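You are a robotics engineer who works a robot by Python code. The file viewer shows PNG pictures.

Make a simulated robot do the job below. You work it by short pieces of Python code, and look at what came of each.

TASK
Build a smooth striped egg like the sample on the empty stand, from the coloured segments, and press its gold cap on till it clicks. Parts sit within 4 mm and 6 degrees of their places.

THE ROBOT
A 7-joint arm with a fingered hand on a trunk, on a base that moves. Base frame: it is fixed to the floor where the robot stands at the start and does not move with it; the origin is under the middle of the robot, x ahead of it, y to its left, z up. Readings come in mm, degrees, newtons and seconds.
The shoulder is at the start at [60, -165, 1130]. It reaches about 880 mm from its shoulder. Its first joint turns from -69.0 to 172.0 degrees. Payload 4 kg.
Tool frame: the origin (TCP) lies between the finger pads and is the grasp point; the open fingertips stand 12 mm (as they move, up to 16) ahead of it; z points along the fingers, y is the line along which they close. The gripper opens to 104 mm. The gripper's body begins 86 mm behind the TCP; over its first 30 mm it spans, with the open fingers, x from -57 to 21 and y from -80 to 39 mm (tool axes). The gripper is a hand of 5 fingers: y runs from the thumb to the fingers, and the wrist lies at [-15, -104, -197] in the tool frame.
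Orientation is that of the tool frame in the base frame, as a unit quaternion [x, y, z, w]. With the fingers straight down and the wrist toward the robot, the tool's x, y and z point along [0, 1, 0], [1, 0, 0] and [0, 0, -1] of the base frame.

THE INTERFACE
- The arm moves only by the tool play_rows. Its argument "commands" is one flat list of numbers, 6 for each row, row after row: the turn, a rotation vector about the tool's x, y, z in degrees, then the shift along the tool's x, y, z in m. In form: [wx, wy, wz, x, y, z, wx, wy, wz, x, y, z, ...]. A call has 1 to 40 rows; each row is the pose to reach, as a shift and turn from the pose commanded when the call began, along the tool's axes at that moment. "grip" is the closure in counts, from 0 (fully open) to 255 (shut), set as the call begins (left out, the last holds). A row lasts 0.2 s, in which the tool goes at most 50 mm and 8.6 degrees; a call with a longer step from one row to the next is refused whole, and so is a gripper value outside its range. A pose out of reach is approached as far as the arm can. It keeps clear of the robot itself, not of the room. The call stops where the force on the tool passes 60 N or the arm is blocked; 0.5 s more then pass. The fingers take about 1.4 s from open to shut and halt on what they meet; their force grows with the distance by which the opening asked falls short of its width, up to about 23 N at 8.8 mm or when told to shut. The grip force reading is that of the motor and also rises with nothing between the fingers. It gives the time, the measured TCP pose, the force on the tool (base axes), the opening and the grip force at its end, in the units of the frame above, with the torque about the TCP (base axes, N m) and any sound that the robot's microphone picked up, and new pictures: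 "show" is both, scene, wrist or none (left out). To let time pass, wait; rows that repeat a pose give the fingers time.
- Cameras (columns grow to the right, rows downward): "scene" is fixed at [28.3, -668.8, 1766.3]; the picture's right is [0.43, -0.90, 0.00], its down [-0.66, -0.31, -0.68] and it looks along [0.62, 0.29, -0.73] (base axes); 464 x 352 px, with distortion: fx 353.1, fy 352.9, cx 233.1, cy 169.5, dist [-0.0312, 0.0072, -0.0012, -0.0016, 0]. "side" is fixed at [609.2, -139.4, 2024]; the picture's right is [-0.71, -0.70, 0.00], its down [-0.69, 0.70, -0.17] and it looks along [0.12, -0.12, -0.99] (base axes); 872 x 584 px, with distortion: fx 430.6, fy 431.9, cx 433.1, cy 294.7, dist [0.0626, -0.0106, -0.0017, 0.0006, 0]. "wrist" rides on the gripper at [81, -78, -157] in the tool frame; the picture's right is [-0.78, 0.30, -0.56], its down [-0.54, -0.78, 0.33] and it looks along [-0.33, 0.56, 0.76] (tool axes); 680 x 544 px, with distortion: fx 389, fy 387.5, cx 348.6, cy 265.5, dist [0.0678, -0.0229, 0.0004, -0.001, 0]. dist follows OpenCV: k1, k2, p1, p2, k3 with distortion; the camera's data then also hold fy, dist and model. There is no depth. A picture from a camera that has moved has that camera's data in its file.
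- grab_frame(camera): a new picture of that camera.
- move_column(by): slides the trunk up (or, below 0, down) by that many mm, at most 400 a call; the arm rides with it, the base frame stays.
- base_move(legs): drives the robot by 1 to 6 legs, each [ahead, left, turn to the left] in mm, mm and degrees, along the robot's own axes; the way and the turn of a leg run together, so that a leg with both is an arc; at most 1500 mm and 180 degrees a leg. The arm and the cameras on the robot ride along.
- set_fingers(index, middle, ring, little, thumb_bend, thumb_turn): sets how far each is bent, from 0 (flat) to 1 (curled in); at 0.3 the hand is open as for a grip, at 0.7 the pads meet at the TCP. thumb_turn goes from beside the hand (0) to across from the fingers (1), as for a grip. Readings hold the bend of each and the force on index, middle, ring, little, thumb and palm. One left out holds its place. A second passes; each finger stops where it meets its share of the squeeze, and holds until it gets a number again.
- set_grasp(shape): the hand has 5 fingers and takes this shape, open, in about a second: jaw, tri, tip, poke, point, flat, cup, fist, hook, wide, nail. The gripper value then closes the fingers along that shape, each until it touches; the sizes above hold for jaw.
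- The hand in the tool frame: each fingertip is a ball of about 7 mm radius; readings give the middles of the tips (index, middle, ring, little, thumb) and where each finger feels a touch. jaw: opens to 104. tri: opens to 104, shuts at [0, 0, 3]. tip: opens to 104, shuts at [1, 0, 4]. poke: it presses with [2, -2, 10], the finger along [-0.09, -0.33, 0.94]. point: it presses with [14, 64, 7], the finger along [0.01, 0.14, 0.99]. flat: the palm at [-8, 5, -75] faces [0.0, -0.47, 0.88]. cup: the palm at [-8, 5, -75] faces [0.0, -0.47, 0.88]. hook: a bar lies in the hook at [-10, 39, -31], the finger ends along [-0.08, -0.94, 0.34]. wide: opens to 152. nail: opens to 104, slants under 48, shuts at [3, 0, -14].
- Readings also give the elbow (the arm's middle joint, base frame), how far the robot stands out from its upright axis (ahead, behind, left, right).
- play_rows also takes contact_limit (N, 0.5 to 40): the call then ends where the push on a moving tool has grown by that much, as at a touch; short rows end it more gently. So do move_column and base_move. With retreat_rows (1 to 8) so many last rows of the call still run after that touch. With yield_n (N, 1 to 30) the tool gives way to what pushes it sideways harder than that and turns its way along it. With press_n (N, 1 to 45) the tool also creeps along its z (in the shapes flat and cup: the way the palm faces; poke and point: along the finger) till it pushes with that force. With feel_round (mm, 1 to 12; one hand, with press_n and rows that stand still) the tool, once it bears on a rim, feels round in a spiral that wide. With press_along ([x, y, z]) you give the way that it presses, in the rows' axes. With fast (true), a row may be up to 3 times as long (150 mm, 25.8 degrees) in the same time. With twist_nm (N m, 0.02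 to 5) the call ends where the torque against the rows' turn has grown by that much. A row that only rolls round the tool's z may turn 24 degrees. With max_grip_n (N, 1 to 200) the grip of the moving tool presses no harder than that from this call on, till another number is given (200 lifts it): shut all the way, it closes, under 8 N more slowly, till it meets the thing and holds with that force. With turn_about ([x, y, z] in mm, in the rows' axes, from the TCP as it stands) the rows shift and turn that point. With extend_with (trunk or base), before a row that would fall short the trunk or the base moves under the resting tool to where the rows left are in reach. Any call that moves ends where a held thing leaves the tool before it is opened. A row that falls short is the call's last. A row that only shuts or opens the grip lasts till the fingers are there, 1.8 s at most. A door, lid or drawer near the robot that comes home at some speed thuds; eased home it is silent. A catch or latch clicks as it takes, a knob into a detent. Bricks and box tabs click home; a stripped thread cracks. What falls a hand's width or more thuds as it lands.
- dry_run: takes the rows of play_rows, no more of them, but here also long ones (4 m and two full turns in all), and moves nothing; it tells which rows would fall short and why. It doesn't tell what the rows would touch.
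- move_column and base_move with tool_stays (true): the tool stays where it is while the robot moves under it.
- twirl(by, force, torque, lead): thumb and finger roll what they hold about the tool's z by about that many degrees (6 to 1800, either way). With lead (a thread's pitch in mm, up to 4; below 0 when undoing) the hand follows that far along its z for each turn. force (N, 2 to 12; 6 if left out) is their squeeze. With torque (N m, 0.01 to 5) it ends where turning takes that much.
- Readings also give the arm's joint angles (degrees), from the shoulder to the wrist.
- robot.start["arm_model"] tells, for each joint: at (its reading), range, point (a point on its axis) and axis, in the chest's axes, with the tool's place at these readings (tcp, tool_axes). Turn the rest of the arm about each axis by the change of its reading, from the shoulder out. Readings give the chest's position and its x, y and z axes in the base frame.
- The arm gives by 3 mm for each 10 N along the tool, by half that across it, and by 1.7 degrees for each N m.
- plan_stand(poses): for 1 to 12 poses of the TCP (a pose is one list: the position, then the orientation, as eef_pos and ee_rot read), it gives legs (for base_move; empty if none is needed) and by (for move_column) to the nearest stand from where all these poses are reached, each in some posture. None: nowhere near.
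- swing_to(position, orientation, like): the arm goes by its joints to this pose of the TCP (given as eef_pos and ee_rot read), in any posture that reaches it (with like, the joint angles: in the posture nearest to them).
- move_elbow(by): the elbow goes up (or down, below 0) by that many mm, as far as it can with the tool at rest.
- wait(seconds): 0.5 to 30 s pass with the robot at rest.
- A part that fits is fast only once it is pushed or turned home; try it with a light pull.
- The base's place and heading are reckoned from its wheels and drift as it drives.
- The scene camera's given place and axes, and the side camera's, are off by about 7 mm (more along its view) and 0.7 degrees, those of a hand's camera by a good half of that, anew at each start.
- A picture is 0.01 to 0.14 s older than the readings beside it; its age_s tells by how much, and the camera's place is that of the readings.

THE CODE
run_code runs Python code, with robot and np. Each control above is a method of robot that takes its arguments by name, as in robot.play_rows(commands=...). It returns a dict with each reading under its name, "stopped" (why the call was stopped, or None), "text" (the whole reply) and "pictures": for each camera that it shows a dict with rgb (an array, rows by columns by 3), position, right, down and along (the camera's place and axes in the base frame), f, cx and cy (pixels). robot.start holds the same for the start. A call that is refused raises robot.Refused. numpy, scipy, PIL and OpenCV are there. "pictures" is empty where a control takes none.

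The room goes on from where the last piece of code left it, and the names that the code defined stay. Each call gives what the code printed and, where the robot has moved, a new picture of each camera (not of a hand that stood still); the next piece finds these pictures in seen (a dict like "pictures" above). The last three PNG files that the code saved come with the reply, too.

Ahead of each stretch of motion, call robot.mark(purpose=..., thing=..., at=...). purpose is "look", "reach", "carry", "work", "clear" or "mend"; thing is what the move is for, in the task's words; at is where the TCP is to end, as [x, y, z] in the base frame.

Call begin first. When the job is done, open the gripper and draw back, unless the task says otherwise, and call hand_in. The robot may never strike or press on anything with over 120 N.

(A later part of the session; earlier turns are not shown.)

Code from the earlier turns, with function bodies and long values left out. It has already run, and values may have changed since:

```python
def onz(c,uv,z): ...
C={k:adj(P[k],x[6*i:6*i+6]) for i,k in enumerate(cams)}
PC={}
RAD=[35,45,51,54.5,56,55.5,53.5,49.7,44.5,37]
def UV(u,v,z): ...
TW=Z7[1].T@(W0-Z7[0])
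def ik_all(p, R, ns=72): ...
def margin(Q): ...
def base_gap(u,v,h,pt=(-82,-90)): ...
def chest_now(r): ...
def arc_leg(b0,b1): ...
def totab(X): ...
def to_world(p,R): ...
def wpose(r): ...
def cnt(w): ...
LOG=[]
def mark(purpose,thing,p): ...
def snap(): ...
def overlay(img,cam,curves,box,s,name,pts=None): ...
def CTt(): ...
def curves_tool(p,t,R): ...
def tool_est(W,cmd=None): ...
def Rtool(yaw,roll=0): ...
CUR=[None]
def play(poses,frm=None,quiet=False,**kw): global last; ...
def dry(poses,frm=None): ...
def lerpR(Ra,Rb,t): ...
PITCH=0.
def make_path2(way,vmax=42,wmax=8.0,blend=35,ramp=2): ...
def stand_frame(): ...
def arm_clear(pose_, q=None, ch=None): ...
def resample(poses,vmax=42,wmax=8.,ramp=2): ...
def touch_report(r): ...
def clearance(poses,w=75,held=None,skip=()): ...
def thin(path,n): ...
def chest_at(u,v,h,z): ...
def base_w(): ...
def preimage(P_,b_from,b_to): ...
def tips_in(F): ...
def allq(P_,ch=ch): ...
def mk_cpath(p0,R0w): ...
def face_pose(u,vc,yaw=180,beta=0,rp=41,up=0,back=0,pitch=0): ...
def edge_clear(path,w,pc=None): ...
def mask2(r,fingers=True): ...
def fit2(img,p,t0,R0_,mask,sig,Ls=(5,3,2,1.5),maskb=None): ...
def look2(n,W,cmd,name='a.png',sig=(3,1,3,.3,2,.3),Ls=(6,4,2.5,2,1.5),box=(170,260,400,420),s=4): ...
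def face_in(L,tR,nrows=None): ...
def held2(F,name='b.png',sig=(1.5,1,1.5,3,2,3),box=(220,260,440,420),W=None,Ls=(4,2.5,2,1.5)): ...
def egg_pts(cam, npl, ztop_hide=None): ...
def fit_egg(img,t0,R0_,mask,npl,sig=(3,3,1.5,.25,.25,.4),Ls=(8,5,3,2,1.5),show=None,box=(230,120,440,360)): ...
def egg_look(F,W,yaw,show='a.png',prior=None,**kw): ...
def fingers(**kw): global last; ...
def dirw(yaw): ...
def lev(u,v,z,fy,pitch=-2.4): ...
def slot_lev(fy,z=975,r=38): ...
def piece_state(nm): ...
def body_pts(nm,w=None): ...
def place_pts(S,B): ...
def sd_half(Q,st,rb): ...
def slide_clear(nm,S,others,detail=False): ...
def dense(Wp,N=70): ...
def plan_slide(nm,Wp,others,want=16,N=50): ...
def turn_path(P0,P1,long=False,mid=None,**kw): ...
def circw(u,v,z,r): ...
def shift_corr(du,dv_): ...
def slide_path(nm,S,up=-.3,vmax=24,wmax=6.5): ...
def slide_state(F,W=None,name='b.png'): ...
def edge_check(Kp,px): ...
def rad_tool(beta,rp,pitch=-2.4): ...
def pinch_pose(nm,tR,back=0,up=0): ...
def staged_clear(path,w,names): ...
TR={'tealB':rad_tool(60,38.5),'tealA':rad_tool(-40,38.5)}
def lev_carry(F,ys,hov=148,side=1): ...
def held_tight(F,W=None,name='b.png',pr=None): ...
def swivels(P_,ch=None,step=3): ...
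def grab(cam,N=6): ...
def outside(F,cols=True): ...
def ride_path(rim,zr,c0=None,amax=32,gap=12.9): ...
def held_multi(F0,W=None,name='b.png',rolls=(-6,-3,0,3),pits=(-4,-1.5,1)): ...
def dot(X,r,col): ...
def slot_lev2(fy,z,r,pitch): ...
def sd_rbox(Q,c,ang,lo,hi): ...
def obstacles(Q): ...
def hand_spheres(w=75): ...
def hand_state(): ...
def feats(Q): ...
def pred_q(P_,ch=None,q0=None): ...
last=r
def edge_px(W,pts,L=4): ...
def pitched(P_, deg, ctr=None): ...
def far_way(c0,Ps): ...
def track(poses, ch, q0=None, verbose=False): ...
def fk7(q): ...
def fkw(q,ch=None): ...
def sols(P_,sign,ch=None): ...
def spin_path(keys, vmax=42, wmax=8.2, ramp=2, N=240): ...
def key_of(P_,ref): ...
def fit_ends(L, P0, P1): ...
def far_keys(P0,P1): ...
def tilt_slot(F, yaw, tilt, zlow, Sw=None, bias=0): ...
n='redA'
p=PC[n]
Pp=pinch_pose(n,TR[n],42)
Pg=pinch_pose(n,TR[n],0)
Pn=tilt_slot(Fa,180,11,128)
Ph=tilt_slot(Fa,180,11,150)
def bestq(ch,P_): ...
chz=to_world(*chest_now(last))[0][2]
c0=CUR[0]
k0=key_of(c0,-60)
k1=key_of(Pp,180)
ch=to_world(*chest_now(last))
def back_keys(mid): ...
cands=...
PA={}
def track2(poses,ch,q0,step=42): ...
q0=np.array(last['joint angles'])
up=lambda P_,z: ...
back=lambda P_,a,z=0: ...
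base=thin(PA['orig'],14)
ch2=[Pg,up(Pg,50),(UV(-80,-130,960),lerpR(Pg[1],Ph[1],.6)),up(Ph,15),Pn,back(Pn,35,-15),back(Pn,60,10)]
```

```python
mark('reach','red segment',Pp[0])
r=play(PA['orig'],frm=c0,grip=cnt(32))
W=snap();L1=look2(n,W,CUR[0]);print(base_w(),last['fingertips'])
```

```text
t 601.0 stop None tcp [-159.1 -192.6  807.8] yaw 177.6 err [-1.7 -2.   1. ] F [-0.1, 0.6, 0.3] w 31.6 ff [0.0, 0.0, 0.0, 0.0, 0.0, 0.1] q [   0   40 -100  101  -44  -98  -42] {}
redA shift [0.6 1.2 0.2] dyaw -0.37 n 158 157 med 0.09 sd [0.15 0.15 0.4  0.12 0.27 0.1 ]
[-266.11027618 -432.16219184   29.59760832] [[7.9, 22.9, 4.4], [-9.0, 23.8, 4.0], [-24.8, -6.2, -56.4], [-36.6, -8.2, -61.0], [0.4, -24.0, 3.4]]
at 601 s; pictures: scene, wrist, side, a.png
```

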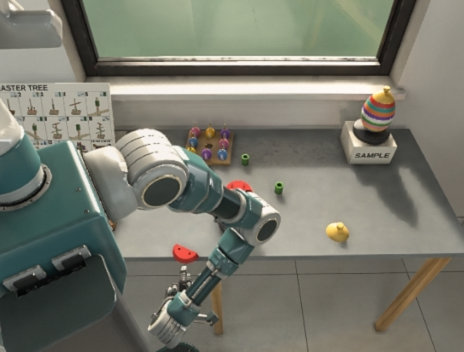

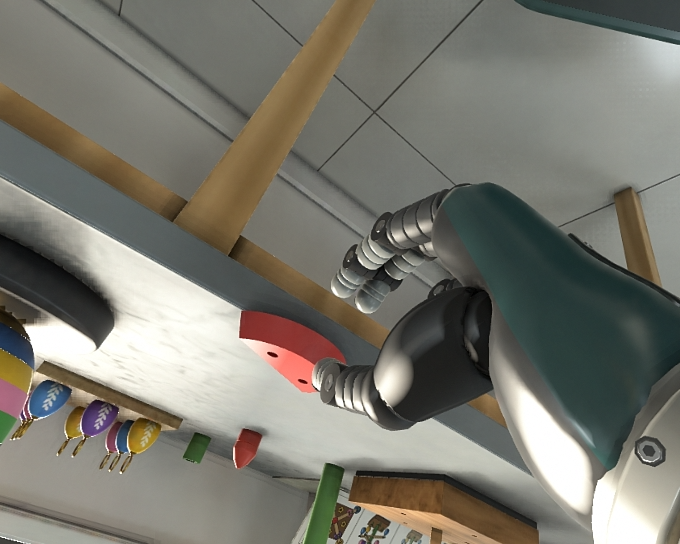

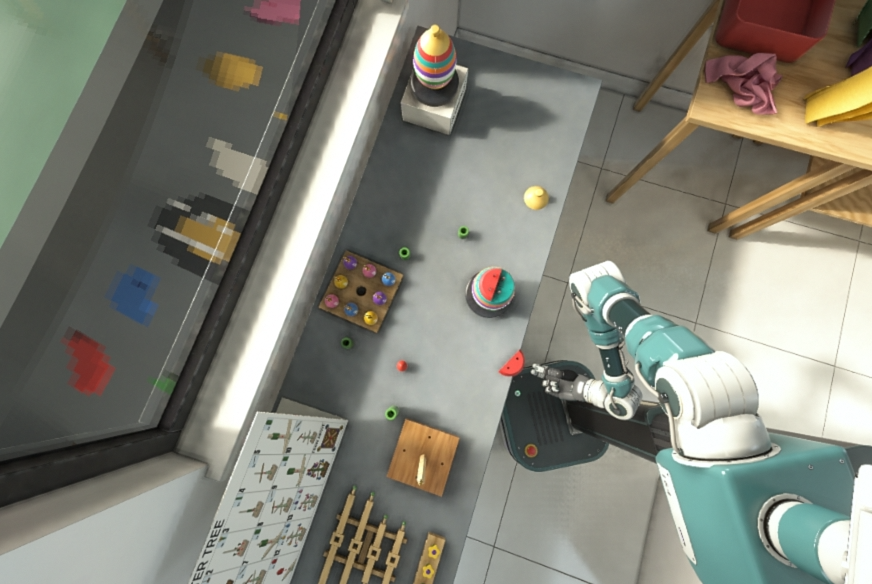

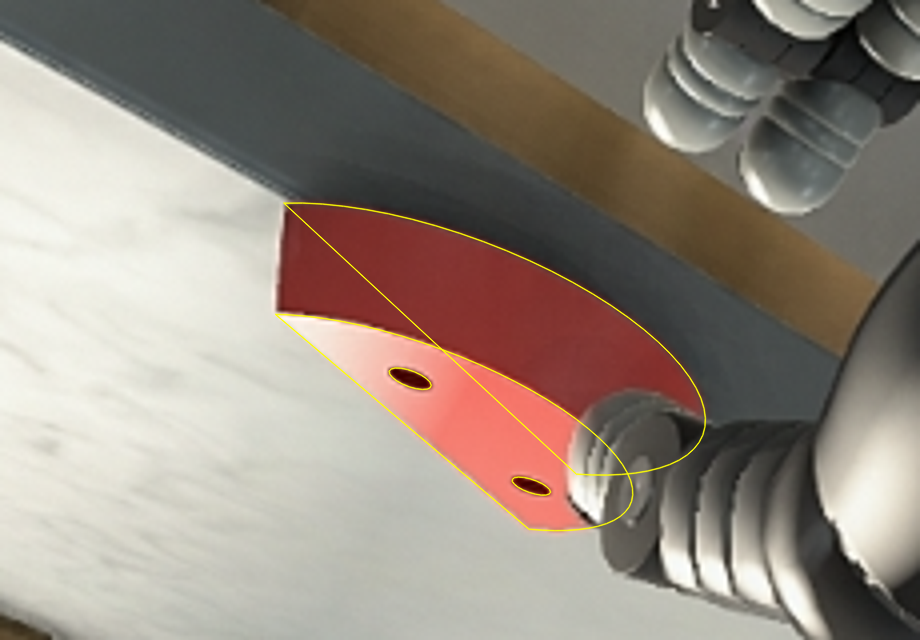

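```python
PC[n]['c'],PC[n]['m']=L1['c'],L1['m']
mark('reach','red segment',pinch_pose(n,TR[n],0)[0])
r=face_in(L1,TR[n])
W=snap();L2=look2(n,W,CUR[0],box=(220,240,440,420));print(tips_in(L2).round(1), totab(L2['c']).round(1))
```

```text
t 603.6 stop None tcp [-161.2 -147.3  806.3] yaw -174.2 err [-0.8  1.  -0.6] F [0.8, 0.8, 0.7] w 31.6 ff [0.0, 0.1, 0.1, 0.0, 0.1, 0.0] q [  4  43 -99 101 -40 -94 -42] {}
redA shift [-0.4 -0.5  0.5] dyaw 0.45 n 122 121 med 0.07 sd [0.14 0.17 0.34 0.13 0.48 0.22]
[[ 21.6  25.9  30.7]
 [  6.7  33.8  31.7]
 [ 14.3  28.5 -16.2]] [-160.2 -110.9  814.4]
at 604 s; pictures: scene, wrist, side, a.png
```

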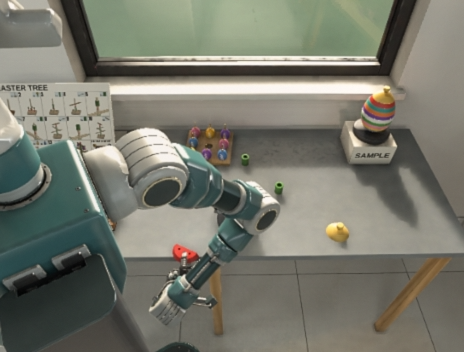

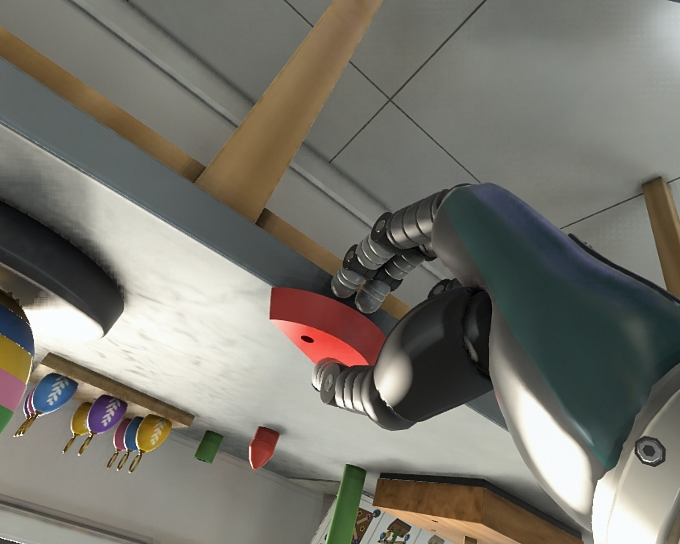

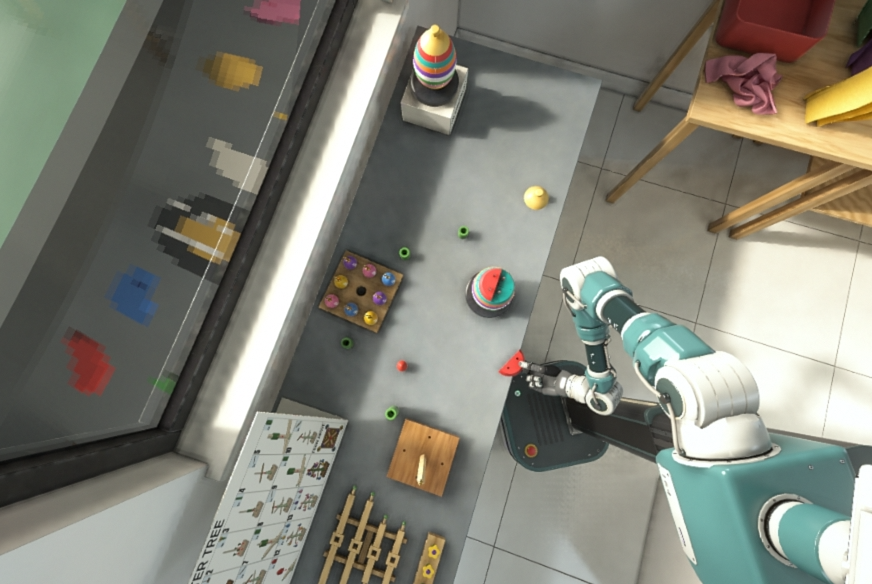

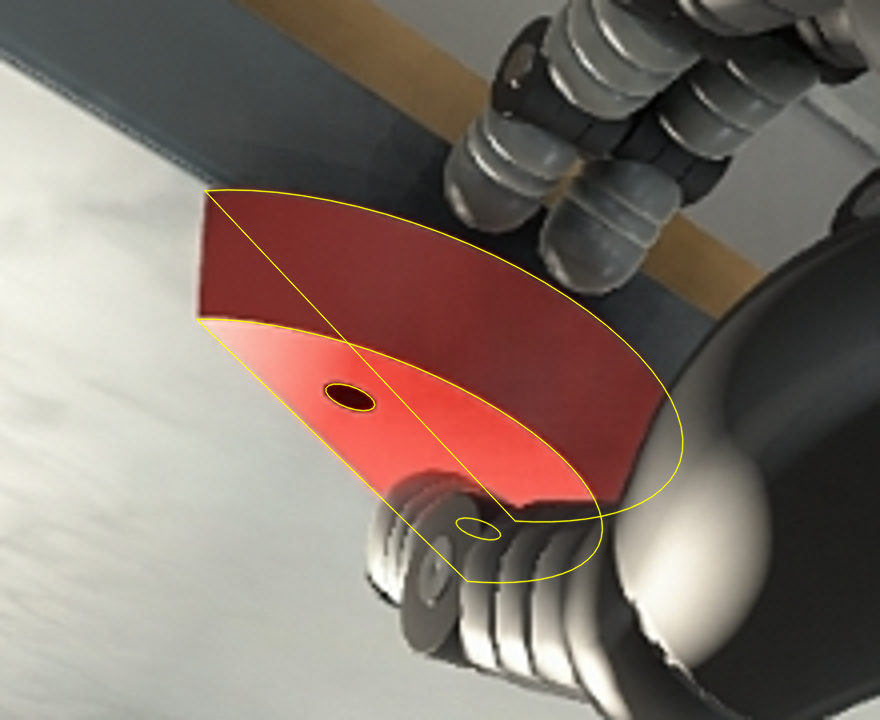

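```python
r=play([CUR[0]]*6,grip=cnt(1),max_grip_n=15);touch_report(r)
F=held_multi(L2)
```

```text
t 606.1 stop None tcp [-159.8 -146.6  806.7] yaw -174.1 err [ 0.4  0.1 -0.2] F [-0.7, -0.6, 1.1] w 8.2 ff [8.2, 6.6, 0.0, 0.0, 15.2, 0.0] q [  4  43 -99 101 -40 -94 -42] {'mean force': [-0.76, -0.52, 0.63], 'touch': [[8.0, 6.6, 5.2], [-8.9, 5.6, 4.1], None, None, [0.5, -8.4, 2.5]]}
 touch 0 [8.0, 6.6, 5.2] dist 5.0 down -75.0; touch 1 [-8.9, 5.6, 4.1] dist 5.2 down -85.0; touch 4 [0.5, -8.4, 2.5] dist 5.4 down 80.0;
[114, 114, 114, 114, 114, 114, 114, 114, 114, 114, 114, 114]
held [-0.  -9.8 35.3] moved [-0.2 -0.6 -0.6] turned(tool axes) [ 1.4  0.2 -0.2] 120 114 tips [[22.1, 25.2, 19.2], [7.0, 32.7, 18.5], [14.2, 29.2, -6.1]]
at 606 s; pictures: scene, wrist, side, b.png
```

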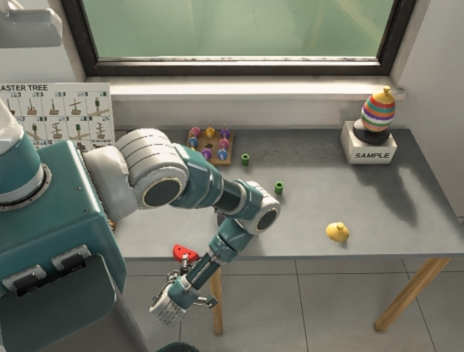

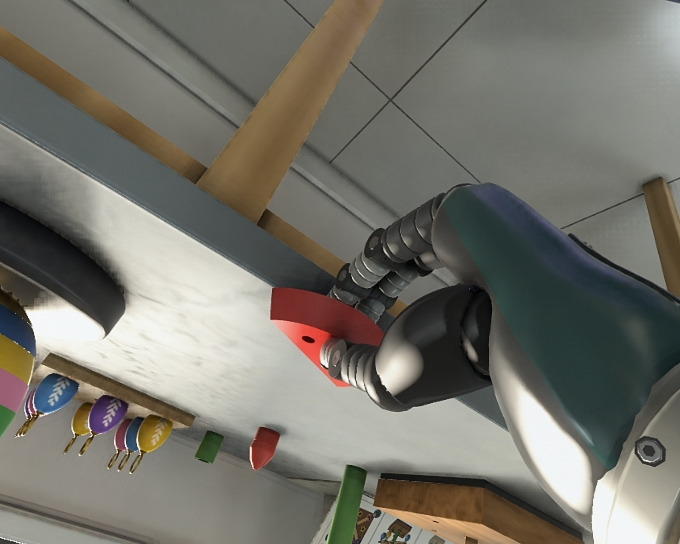

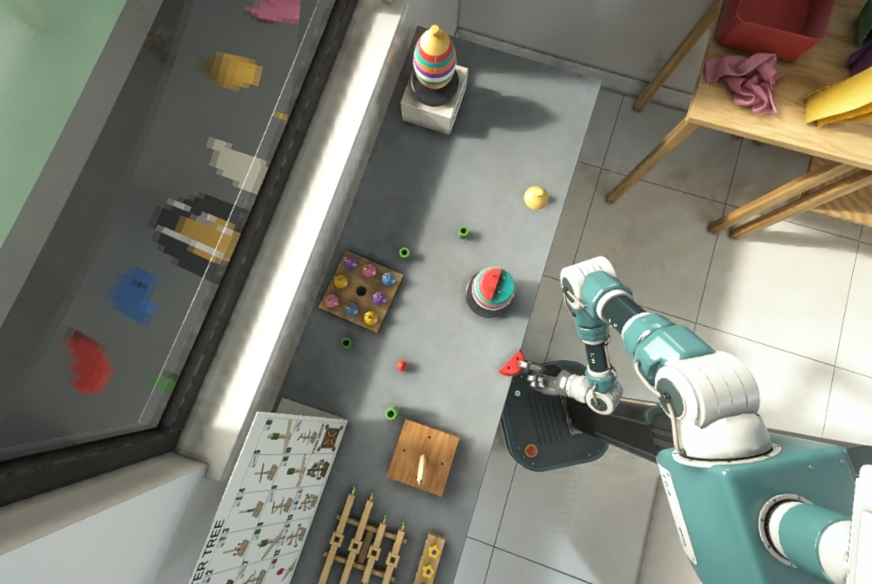

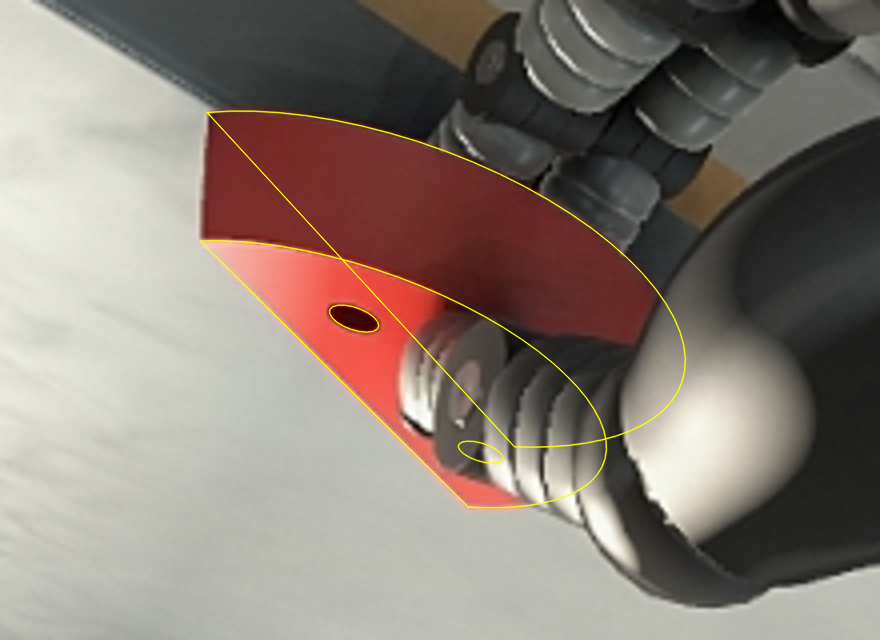

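```python
Pn=tilt_slot(F,180,11,128);Ph=tilt_slot(F,180,11,152);b0=base_w();c0=CUR[0];res=[]
for u in (-120,-60,0,60):
  for v in (-480,-520,-560,-600):
    for h in (0,15,30):
        b=(u,v,h);ch_=chest_at(*b,chz);s=bestq(ch_,Pn)
        if s[0]<15 or base_gap(*b)<60: continue
        ride=preimage(c0,b,b0);rt=totab(ride[0])[:2]
        det=np.linalg.norm(rt-totab(c0[0])[:2])+np.linalg.norm(rt-totab(Ph[0])[:2])
        cap=max((min(bestq(ch_,(UV(322,-46,830),Rtool(y)))[0],bestq(ch_,(UV(0,-3,1000),Rtool(y)))[0]),y) for y in(-30,0,30))
        res.append((round(det),b,s,rt.round(),cap))
for r_ in sorted(res,key=lambda r:r[0]): print(r_)
```

```text
(481, (-60, -560, 30), (18, [7, 83, -55, 125, 4, -44, -95]), array([  44., -272.]), (26, -30))
(487, (-120, -520, 15), (18, [70, 77, -121, 125, 1, -39, -94]), array([  55., -269.]), (26, 30))
(500, (-120, -600, 30), (22, [-44, 69, 8, 117, 26, -35, -131]), array([ -16., -312.]), (32, -30))
(543, (-60, -600, 30), (25, [25, 82, -70, 119, 11, -39, -99]), array([  44., -312.]), (33, 30))
(548, (-120, -560, 15), (24, [73, 75, -121, 119, 9, -35, -98]), array([  55., -309.]), (34, 30))
(548, (0, -560, 30), (19, [67, 73, -117, 125, 5, -52, -83]), array([ 104., -272.]), (27, -30))
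(558, (-60, -520, 15), (17, [64, 68, -113, 126, 5, -49, -93]), array([ 115., -269.]), (27, -30))
(575, (-120, -480, 0), (18, [63, 64, -111, 126, 8, -44, -106]), array([ 114., -283.]), (26, 30))
(585, (60, -520, 30), (16, [76, 58, -129, 128, 5, -65, -70]), array([ 164., -232.]), (24, -30))
(605, (0, -600, 30), (25, [72, 72, -118, 119, 10, -46, -86]), array([ 104., -312.]), (33, 0))
(613, (-60, -560, 15), (23, [68, 66, -113, 120, 11, -45, -97]), array([ 115., -309.]), (34, 30))
(614, (-120, -600, 15), (31, [49, 74, -88, 113, 23, -35, -118]), array([  55., -349.]), (38, -30))
(630, (60, -560, 30), (21, [65, 63, -111, 123, 10, -59, -83]), array([ 164., -272.]), (30, 0))
(632, (-120, -520, 0), (23, [66, 61, -110, 120, 15, -40, -110]), array([ 114., -323.]), (34, 30))
(642, (0, -520, 15), (19, [75, 54, -125, 125, 6, -57, -82]), array([ 175., -269.]), (27, 30))
(658, (-60, -480, 0), (17, [73, 50, -123, 126, 5, -52, -92]), array([ 174., -283.]), (26, 30))
(673, (-60, -600, 15), (30, [70, 64, -112, 114, 17, -40, -101]), array([ 115., -349.]), (42, 30))
(681, (60, -600, 30), (27, [68, 63, -111, 117, 14, -53, -87]), array([ 164., -312.]), (38, 30))
(692, (0, -560, 15), (24, [65, 57, -108, 119, 13, -53, -96]), array([ 175., -309.]), (35, 30))
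(694, (-120, -560, 0), (30, [68, 58, -109, 113, 22, -37, -115]), array([ 114., -363.]), (37, 0))
(699, (60, -480, 15), (17, [69, 43, -120, 127, 7, -70, -79]), array([ 235., -229.]), (25, 0))
(709, (-60, -520, 0), (23, [75, 48, -121, 120, 11, -48, -95]), array([ 174., -323.]), (34, 30))
(737, (60, -520, 15), (22, [72, 44, -119, 122, 11, -63, -82]), array([ 235., -269.]), (31, 30))
(746, (0, -600, 15), (31, [68, 55, -108, 113, 18, -48, -100]), array([ 175., -349.]), (43, 30))
(750, (0, -480, 0), (19, [69, 40, -118, 124, 9, -61, -91]), array([ 234., -283.]), (28, 30))
(758, (-120, -600, 0), (37, [70, 54, -108, 106, 29, -34, -120]), array([ 114., -403.]), (43, 0))
(765, (-60, -560, 0), (30, [65, 49, -106, 114, 20, -46, -111]), array([ 174., -363.]), (42, 30))
(781, (60, -560, 15), (28, [74, 44, -118, 116, 15, -57, -85]), array([ 235., -309.]), (38, 30))
(796, (0, -520, 0), (25, [71, 39, -117, 118, 14, -55, -94]), array([ 234., -323.]), (36, 30))
(824, (-60, -600, 0), (37, [67, 47, -104, 106, 26, -42, -116]), array([ 174., -403.]), (48, 0))
(830, (60, -600, 15), (34, [66, 46, -104, 109, 20, -54, -99]), array([ 235., -349.]), (47, 30))
(846, (0, -560, 0), (32, [63, 40, -103, 112, 20, -53, -108]), array([ 234., -363.]), (44, 30))
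(849, (60, -480, 0), (23, [66, 30, -114, 120, 12, -67, -91]), array([ 294., -283.]), (33, 0))
(890, (60, -520, 0), (29, [69, 29, -113, 114, 16, -61, -94]), array([ 294., -323.]), (40, 30))
(900, (0, -600, 0), (39, [65, 38, -102, 105, 25, -49, -113]), array([ 234., -403.]), (49, 30))
(936, (60, -560, 0), (36, [62, 31, -101, 108, 20, -59, -107]), array([ 294., -363.]), (48, 30))
(985, (60, -600, 0), (43, [63, 29, -99, 101, 25, -54, -112]), array([ 294., -403.]), (46, 30))
at 606 s; pictures: none, as the robot has not moved
```

```python
ch=to_world(*chest_now(last));q0=np.array(last['joint angles'])
way=[c0,up(c0,50),(UV(-95,-135,955),lerpR(c0[1],Ph[1],.55)),up(Ph,14),Ph]
path=make_path2(way,blend=[30,70,12])
print(len(path),clearance(path,8,held=(p,F),skip=('table',)),dry(path+[Pn,back(Pn,35,-15)],c0))
s,chain=track2(thin([c0]+path,12)+[Pn,back(Pn,35,-15)],ch,q0);print(s);print(chain)
for y in (-75,-60,-45,-30,-15,0,15):
    print(y,allq((UV(322,-46,830),Rtool(y)),ch),allq((UV(0,-3,995),Rtool(y)),ch),allq((UV(0,-3,1025),Rtool(y)),ch))
print(PITCH)
```

```text
10 {'rods': (13, 'row', 9, 'sph', 0), 'egg': (14, 'row', 9, 'sph', 4)} every row is in reach
-99
[[  -1   44  -93  101  -43  -91  -45]
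 [ -24   42  -62  105  -56  -79  -58]
 [ -18   47  -71  111  -52  -86  -57]
 [   7   56 -104  120  -43  -97  -48]
 [  36   57 -142  128  -38 -103  -37]
 [ -65  -15   26  133   41  -28  148]
 [ -64  -10   35  135 -130   38  -34]
 [ -61   -3   44  134   57  -46  146]
 [  -4  -17   91  131   45 -104  110]
 [ -51    4   59  128   66  -65  141]
 [  68   24  134  126  -39 -112   21]
 [ -10  -11   84  123   47  -99  112]
 [ -57    4   53  121   72  -53  131]]
-75 [(43, [-22, 21, 67, 73, 3, -56, 45]), (13, [41, 33, 134, 73, 150, 38, 141])] [(14, [7, 98, -52, 130, 46, -85, 156]), (14, [-46, 129, -21, 130, -127, 56, 2])] [(11, [100, -9, 131, 133, -34, -24, -50]), (11, [100, -9, 131, 133, 146, 24, 130])]
-60 [(42, [-23, 20, 71, 73, 15, -50, 22]), (10, [-54, 40, 37, 73, -154, 36, -108])] [(11, [-20, 11, 36, 133, -12, -102, 57]), (11, [-47, 132, -26, 133, -145, 54, 4])] [(8, [90, -13, 124, 136, -29, -42, -61]), (8, [90, -13, 124, 136, 151, 42, 119])]
-45 [(43, [-23, 20, 75, 70, 30, -48, -4]), (24, [15, 86, -117, 70, 140, 28, 33])] [(9, [-25, 10, 40, 135, -2, -93, 45]), (7, [17, 104, -71, 135, -156, 69, -38])] [(6, [-22, 11, 42, 138, -1, -99, 42]), (6, [76, -16, 115, 138, 154, 62, 117])]
-30 [(45, [-3, 22, 102, 65, 25, -61, -49]), (45, [-3, 85, -102, 65, 119, 34, 41])] [(9, [-29, 10, 44, 135, 9, -85, 31]), (1, [80, -5, 125, 135, 163, 70, 89])] [(5, [-25, 11, 47, 138, 11, -91, 29]), (5, [77, -9, 117, 138, 158, 74, 97])]
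-15 [(46, [-20, 26, 86, 58, 51, -58, -54]), (46, [-11, 82, -97, 58, 102, 41, 46])] [(10, [-31, 10, 49, 133, 22, -79, 16]), (8, [104, 23, 136, 133, 155, 69, 41])] [(7, [-28, 11, 52, 137, 24, -86, 15]), (7, [78, -1, 118, 137, 156, 86, 79])]
0 [(36, [-29, 32, 75, 49, 73, -58, -69]), (36, [-29, 32, 75, 49, -107, 58, 111])] [(13, [-33, 12, 53, 131, 36, -76, -1]), (13, [86, 12, 127, 131, 150, 88, 52])] [(10, [-30, 13, 57, 134, 38, -83, -1]), (10, [76, 4, 117, 134, 152, 97, 67])]
15 [(23, [-42, 46, 43, 36, 121, -53, -92]), (23, [-42, 46, 43, 36, -59, 53, 88])] [(17, [-33, 14, 56, 127, 49, -77, -17]), (17, [81, 13, 123, 127, 144, 98, 45])] [(14, [-31, 15, 60, 130, 50, -83, -16]), (14, [-19, 9, 64, 130, -135, 93, 155])]
0.0
at 606 s; pictures: scene, wrist, side
```

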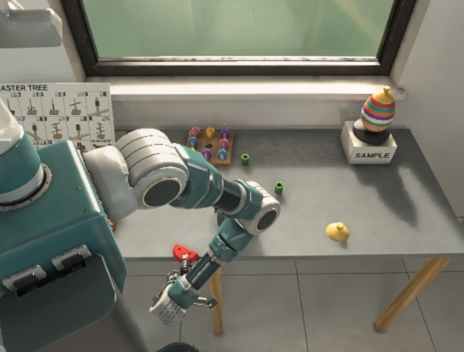

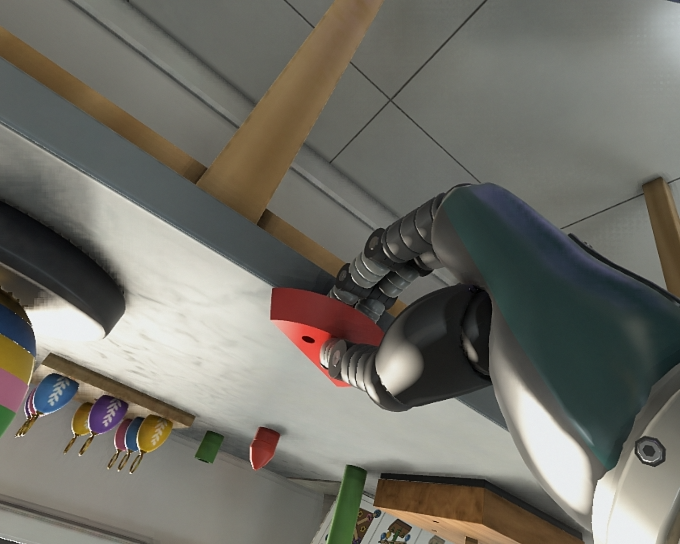

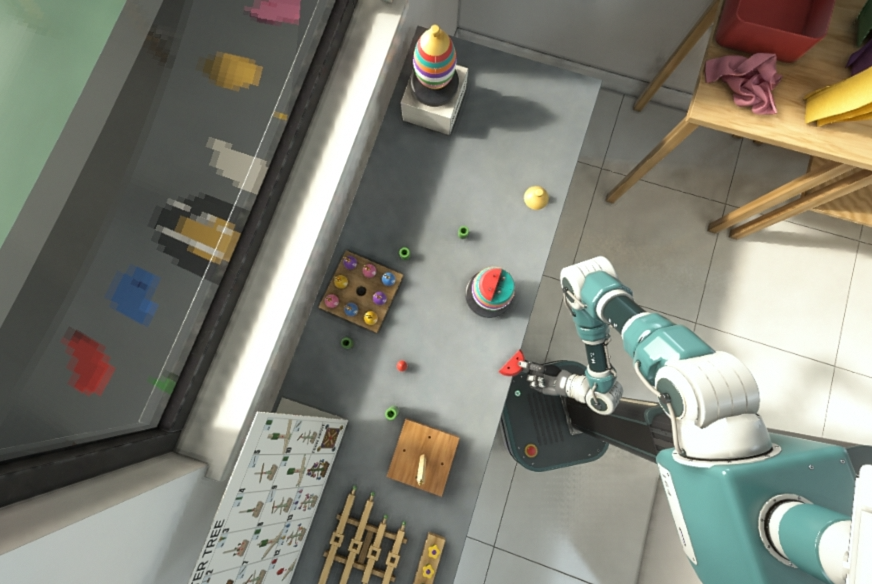

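```python
for px in [(608,202),(710,231),(733,237),(637,110)]:
    print(px,totab(onz(C['side'],px,0)).round())
b1=(-80,-590,10);ch1=chest_at(*b1,chz)
Pm=(UV(-135,-130,890),lerpR(c0[1],Ph[1],.25))
for s in np.linspace(0,1,5):
    b=np.array(b0)+(np.array(b1)-b0)*s;print(b.round(),round(base_gap(*b)),bestq(chest_at(*b,chz),Pm))
pathA=make_path2([c0,up(c0,45),Pm],blend=[30])
pathB=make_path2([Pm,(UV(-60,-115,990),lerpR(c0[1],Ph[1],.65)),up(Ph,14),Ph],blend=[60,12])
print(clearance(pathA[2:]+pathB,8,held=(p,F)),dry(pathA,c0))
q1=np.array(bestq(ch1,Pm)[1]);s,chain=track2([Pm]+pathB+[Pn,back(Pn,35,-15)],ch1,q1);print(s);print(chain)
print(arc_leg(b0,b1))
```

```text
(608, 202) [[ 776. -481.    0.]]
(710, 231) [[ 778. -971.   -0.]]
(733, 237) [[  780. -1077.     0.]]
(637, 110) [[1282. -492.   -0.]]
[-266. -434.   30.] 77 (22, [-7, 61, -87, 122, -47, -87, -54])
[-220. -473.   25.] 83 (22, [23, 54, -109, 122, -33, -91, -55])
[-173. -512.   20.] 118 (26, [33, 46, -109, 118, -24, -88, -61])
[-127. -551.   15.] 172 (32, [29, 38, -95, 111, -21, -82, -75])
[ -80. -590.   10.] 231 (42, [10, 23, -63, 102, -27, -70, -104])
{'rods': (13, 'row', 10, 'sph', 0), 'egg': (14, 'row', 10, 'sph', 4), 'table': (2, 'row', 0, 'sph', 6)} every row is in reach
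19
[[  22   27  -78  102  -21  -75  -93]
 [  22   29  -77  105  -19  -75  -95]
 [  38   35  -93  111  -11  -78  -85]
 [  41   42  -93  119   -5  -75  -90]
 [  45   50  -92  124    1  -69  -95]
 [  49   58  -90  124   10  -61 -102]
 [  54   63  -90  121   19  -52 -111]
 [  57   65  -90  118   27  -46 -119]
 [  55   65  -90  116   26  -44 -119]
 [  52   63  -90  113   23  -42 -118]
 [  46   66  -88  116   16  -41 -114]]
[-210.8982860310611, -123.00315046315072, -19.597608317395707]
at 606 s; pictures: scene, wrist, side
```

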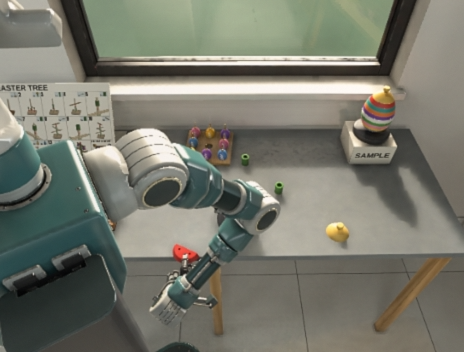

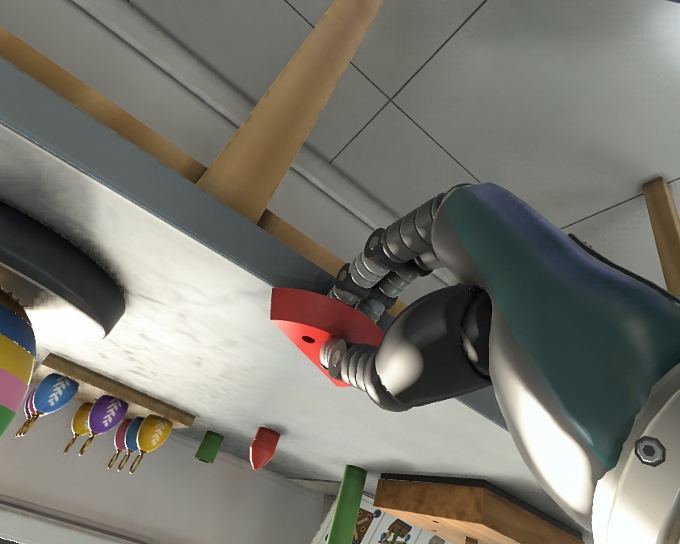

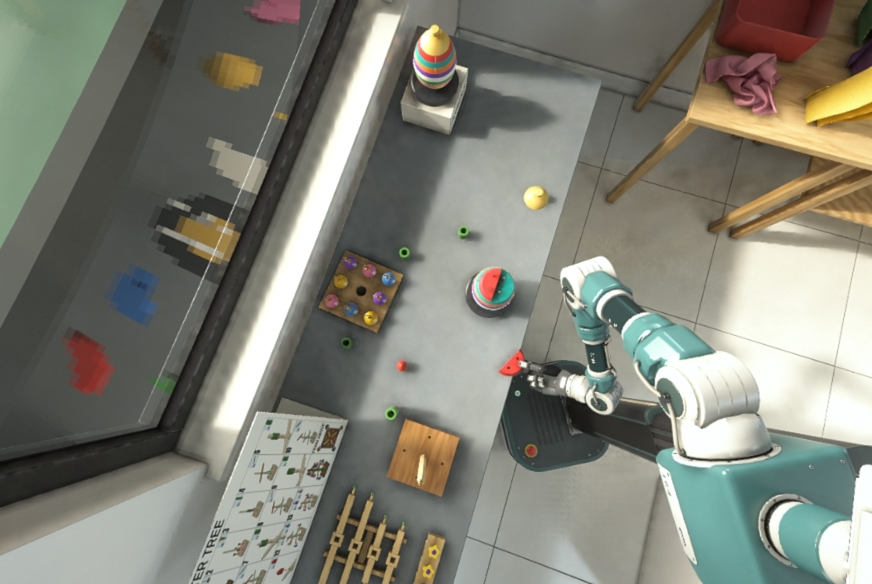

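```python
mark('carry','red segment',Ph[0])
r=play(pathA,frm=c0)
if not r['stopped'] and float(r['width'])>5:
    r=robot.base_move(legs=[arc_leg(base_w(),b1)],tool_stays=True);last=r;LOG.append(r);CUR[0]=None
    print(r['time'],r['stopped'],base_w().round(1),totab(wpose(r)[0]).round(1),r['width'],r['finger forces'],np.round(r['joint angles']))
W=snap();F=held2(F,W=W)
```

```text
t 607.6 stop None tcp [-134.6 -129.4  889. ] yaw -165.8 err [ 0.7 -0.1 -1. ] F [-0.3, -0.2, 0.1] w 8.1 ff [7.5, 7.4, 0.0, 0.0, 14.5, 0.0] q [   6   60 -102  122  -44  -92  -50] {'touch': [[8.2, 6.3, 4.1], [-9.1, 5.9, 3.6], None, None, [0.8, -8.2, 3.1]]}
613.0 None [ -86.3 -585.2    9.3] [-132.4 -123.8  889.1] 8.1 [7.3, 7.4, 0.0, 0.0, 14.4, 0.0] [ 33.  28. -91. 102. -16. -78. -83.]
held [-0.3 -9.1 35.5] moved [-0.3  0.6  0.2] turned [-0.7 -0.  -0.6] 120 113 tips [[22.2, 25.2, 18.8], [7.0, 32.5, 18.2], [14.3, 29.4, -6.4]]
at 613 s; pictures: scene, wrist, side, b.png
```

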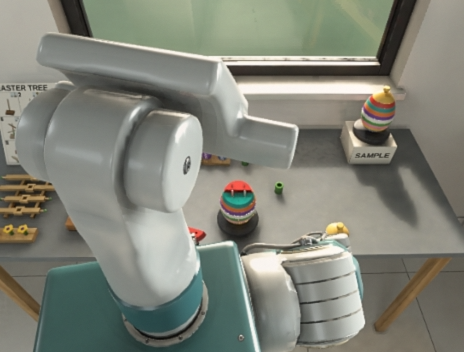

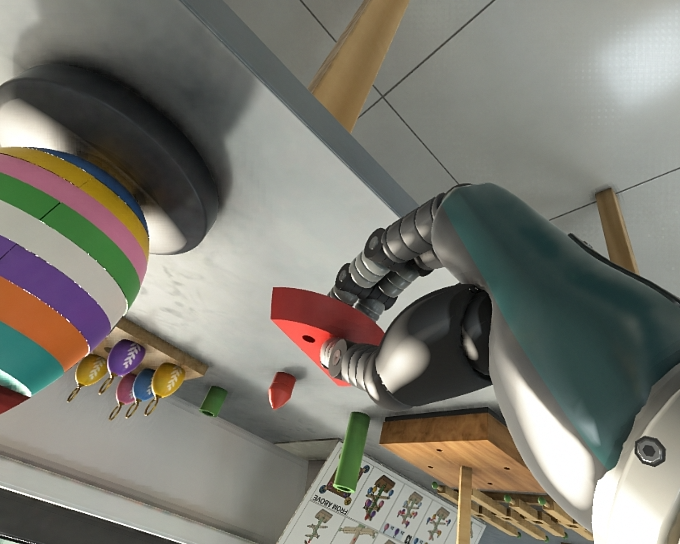

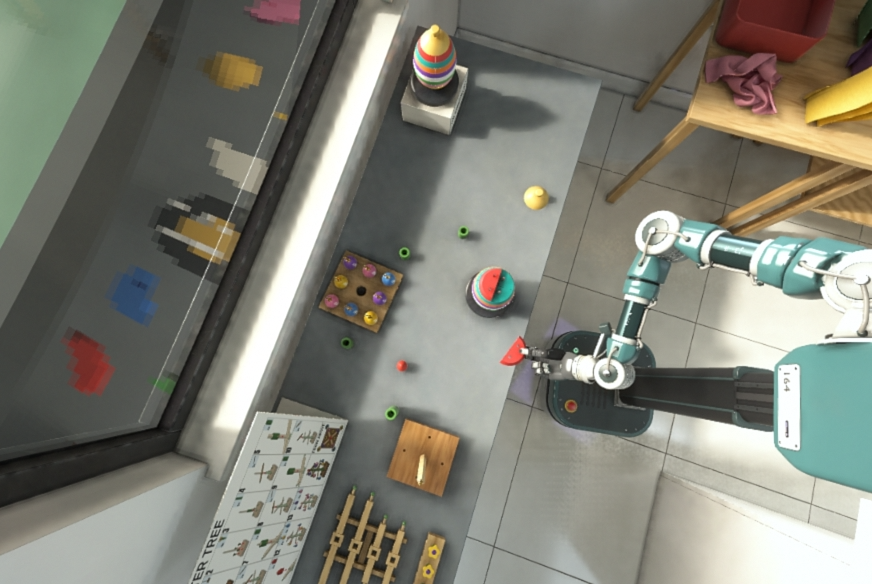

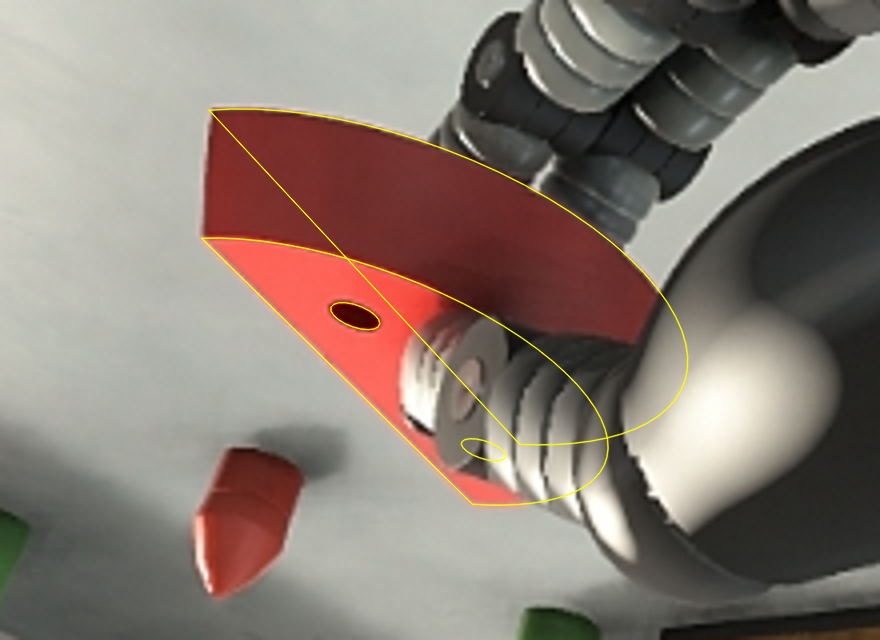

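```python
pt,Rt=tool_est(W,None)
ts,Rs_=stand_frame()
cv=[]
th=np.linspace(0,2*np.pi,100)
for k in range(0,10):
    cv.append((np.c_[RAD[k]*np.cos(th),RAD[k]*np.sin(th),th*0+14*k]@Rs_.T+ts-pt)@Rt)
overlay(W['rgb'],CTt(),cv,(0,50,260,430),3,'c.png')
Sd,pt,Rt=egg_look(None,W,180,show='a.png',sig=(8,8,1.5,.25,.25,.6),Ls=(14,9,6,4,3,2,1.5),box=(0,120,220,430))
print('stand',totab(pt+Rt@Sd['t']).round(1),totab(ts).round(1))
Is=grab('side',3);cv=curves_tool(p,pt+Rt@F['t'],Rt@F['R']);overlay(Is.astype(np.uint8),C['side'],[cv[0]]+cv[2:],(485,320,555,390),12,'b.png')
```

```text
stand [ 2.79  0.75  0.47  0.13  0.08 -0.12] 94 91 [0.17 0.69 0.26 0.18 0.21 0.58] {5: (28, -0.02, 0.24), 6: (24, -0.13, 0.31), 7: (21, 0.1, 0.11), 8: (16, 0.02, 0.13), 21: (5, -0.27, 0.31)}
stand [  1.3  -1.6 836.7] [ -1.3  -2.6 836.2]
at 613 s; pictures: c.png, a.png, b.png
```

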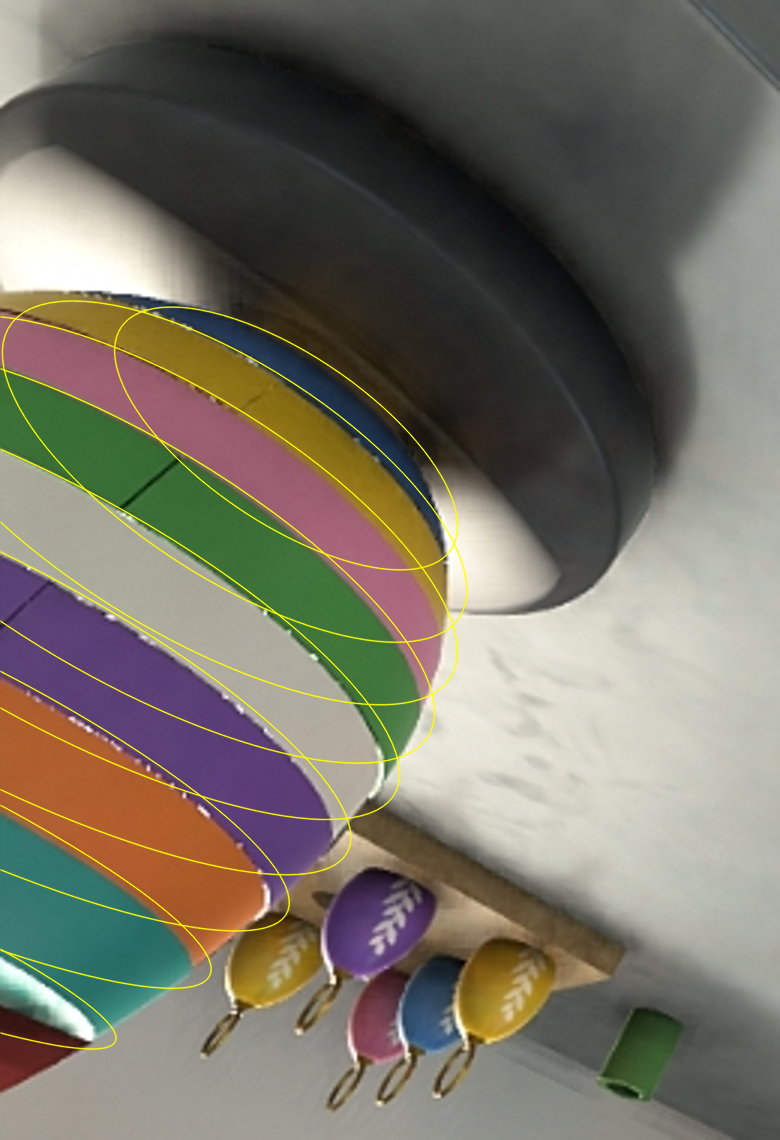

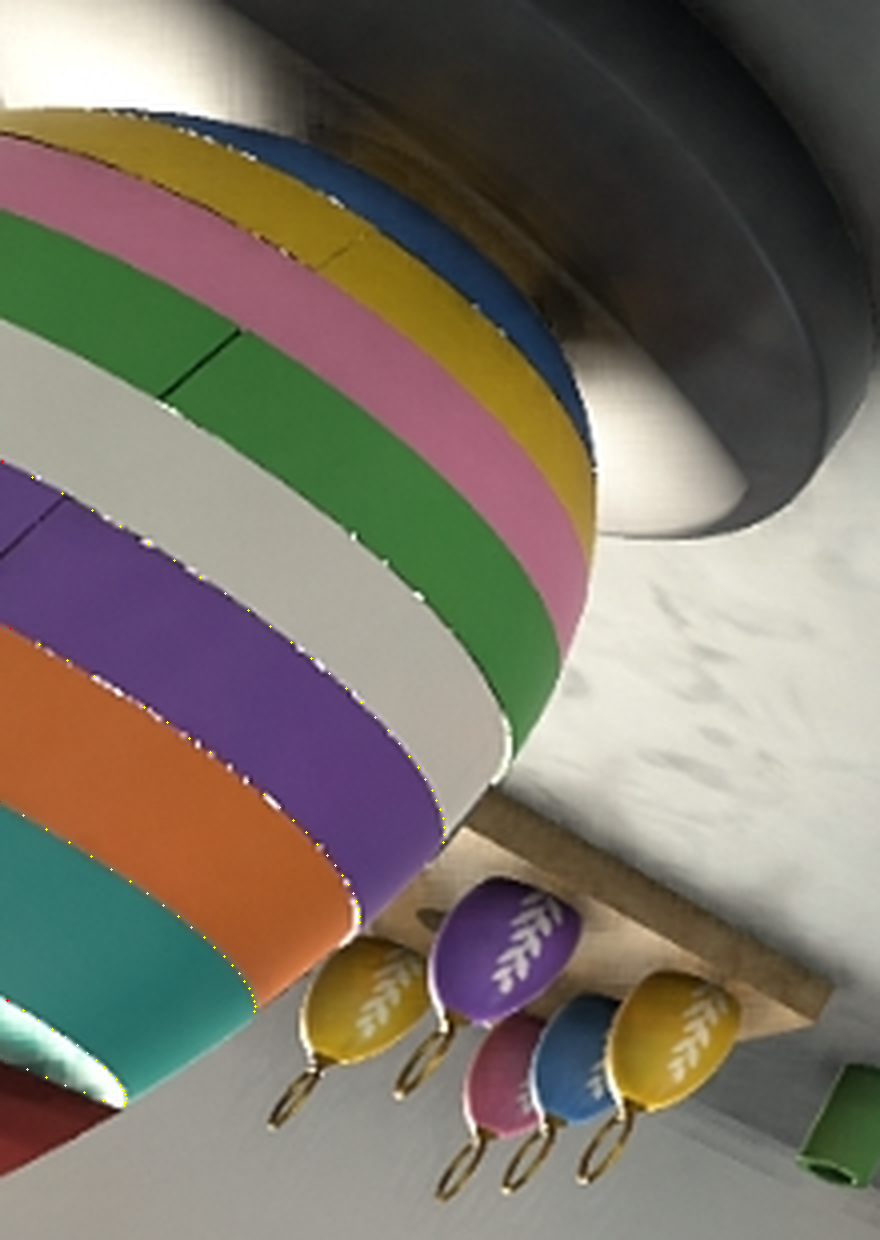

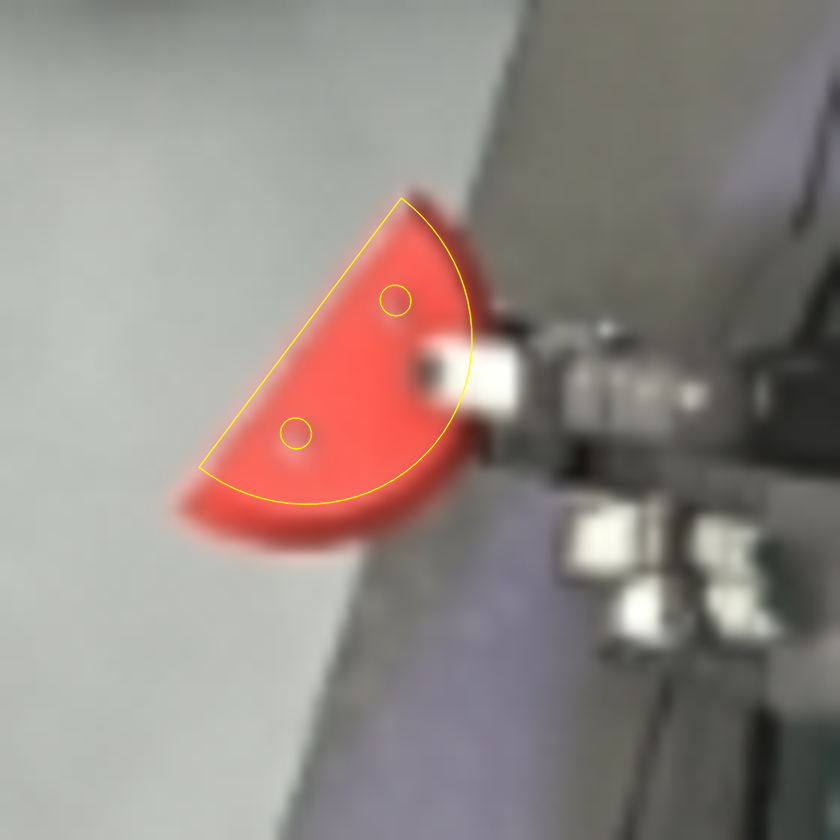

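```python
shift_corr(-2.6,-1.0);pt,Rt=tool_est(W,None);print(totab(pt+Rt@Sd['t']).round(1))
c0=wpose(last);Ph=tilt_slot(F,180,11,149);Pn=tilt_slot(F,180,11,128)
pathB=make_path2([c0,(UV(-60,-115,990),lerpR(c0[1],Ph[1],.65)),up(Ph,14),Ph],blend=[60,12])
cl=clearance(pathB,8,held=(p,F));d=dry(pathB+[Pn],c0);print(cl,d)
if np.linalg.norm(totab(pt+Rt@Sd['t'])[:2]-[-1.3,-2.6])<.5 and 'every' in d:
    r=play(pathB,frm=c0)
    W=snap();F=held2(F,W=W);Sd,pt,Rt=egg_look(F,W,180,box=(170,170,440,430))
```

```text
D [ 5.8  -2.66 -0.23] resid [[0.0, 0.0], [0.0, 0.0]]
[ -1.3  -2.6 836.7]
{'rods': (11, 'row', 7, 'sph', 0), 'egg': (11, 'row', 7, 'sph', 4)} every row is in reach
t 615.6 stop None tcp [ 13.9 -34.4 998.2] yaw -152.9 err [-1.2 -0.5 -0. ] F [-0.2, -0.2, -0.5] w 8.1 ff [6.9, 7.6, 0.0, 0.0, 14.3, 0.0] q [  54   64  -89  117   24  -45 -118] {'touch': [[7.9, 6.2, 3.6], [-9.7, 6.6, 4.6], None, None, [-1.3, -7.8, 3.4]]}
held [-0.9 -9.  35.9] moved [-0.6  0.2  0.5] turned [ 0.7  1.1 -0.1] 118 111 tips [[22.6, 25.5, 18.8], [7.3, 32.8, 17.8], [15.5, 29.5, -6.2]]
stand [-0.74 -0.12 -1.27 -0.06 -0.25 -0.08] 212 165 [0.27 0.27 0.46 0.19 0.18 0.24] {5: (39, -0.21, 0.47), 6: (43, 0.75, 0.8), 7: (36, 0.04, 0.15), 8: (37, -0.4, 0.4), 20: (19, -0.13, 0.37), 21: (22, 0.31, 0.34), 33: (16, 0.24, 0.29)}
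holes from tips (along, out, down) [array([  1.01,   0.81, -13.53]), array([  0.84,   0.47, -17.06])] tilt [-9.2  5.7 -0.1]
at 616 s; pictures: scene, wrist, side, b.png, a.png
```

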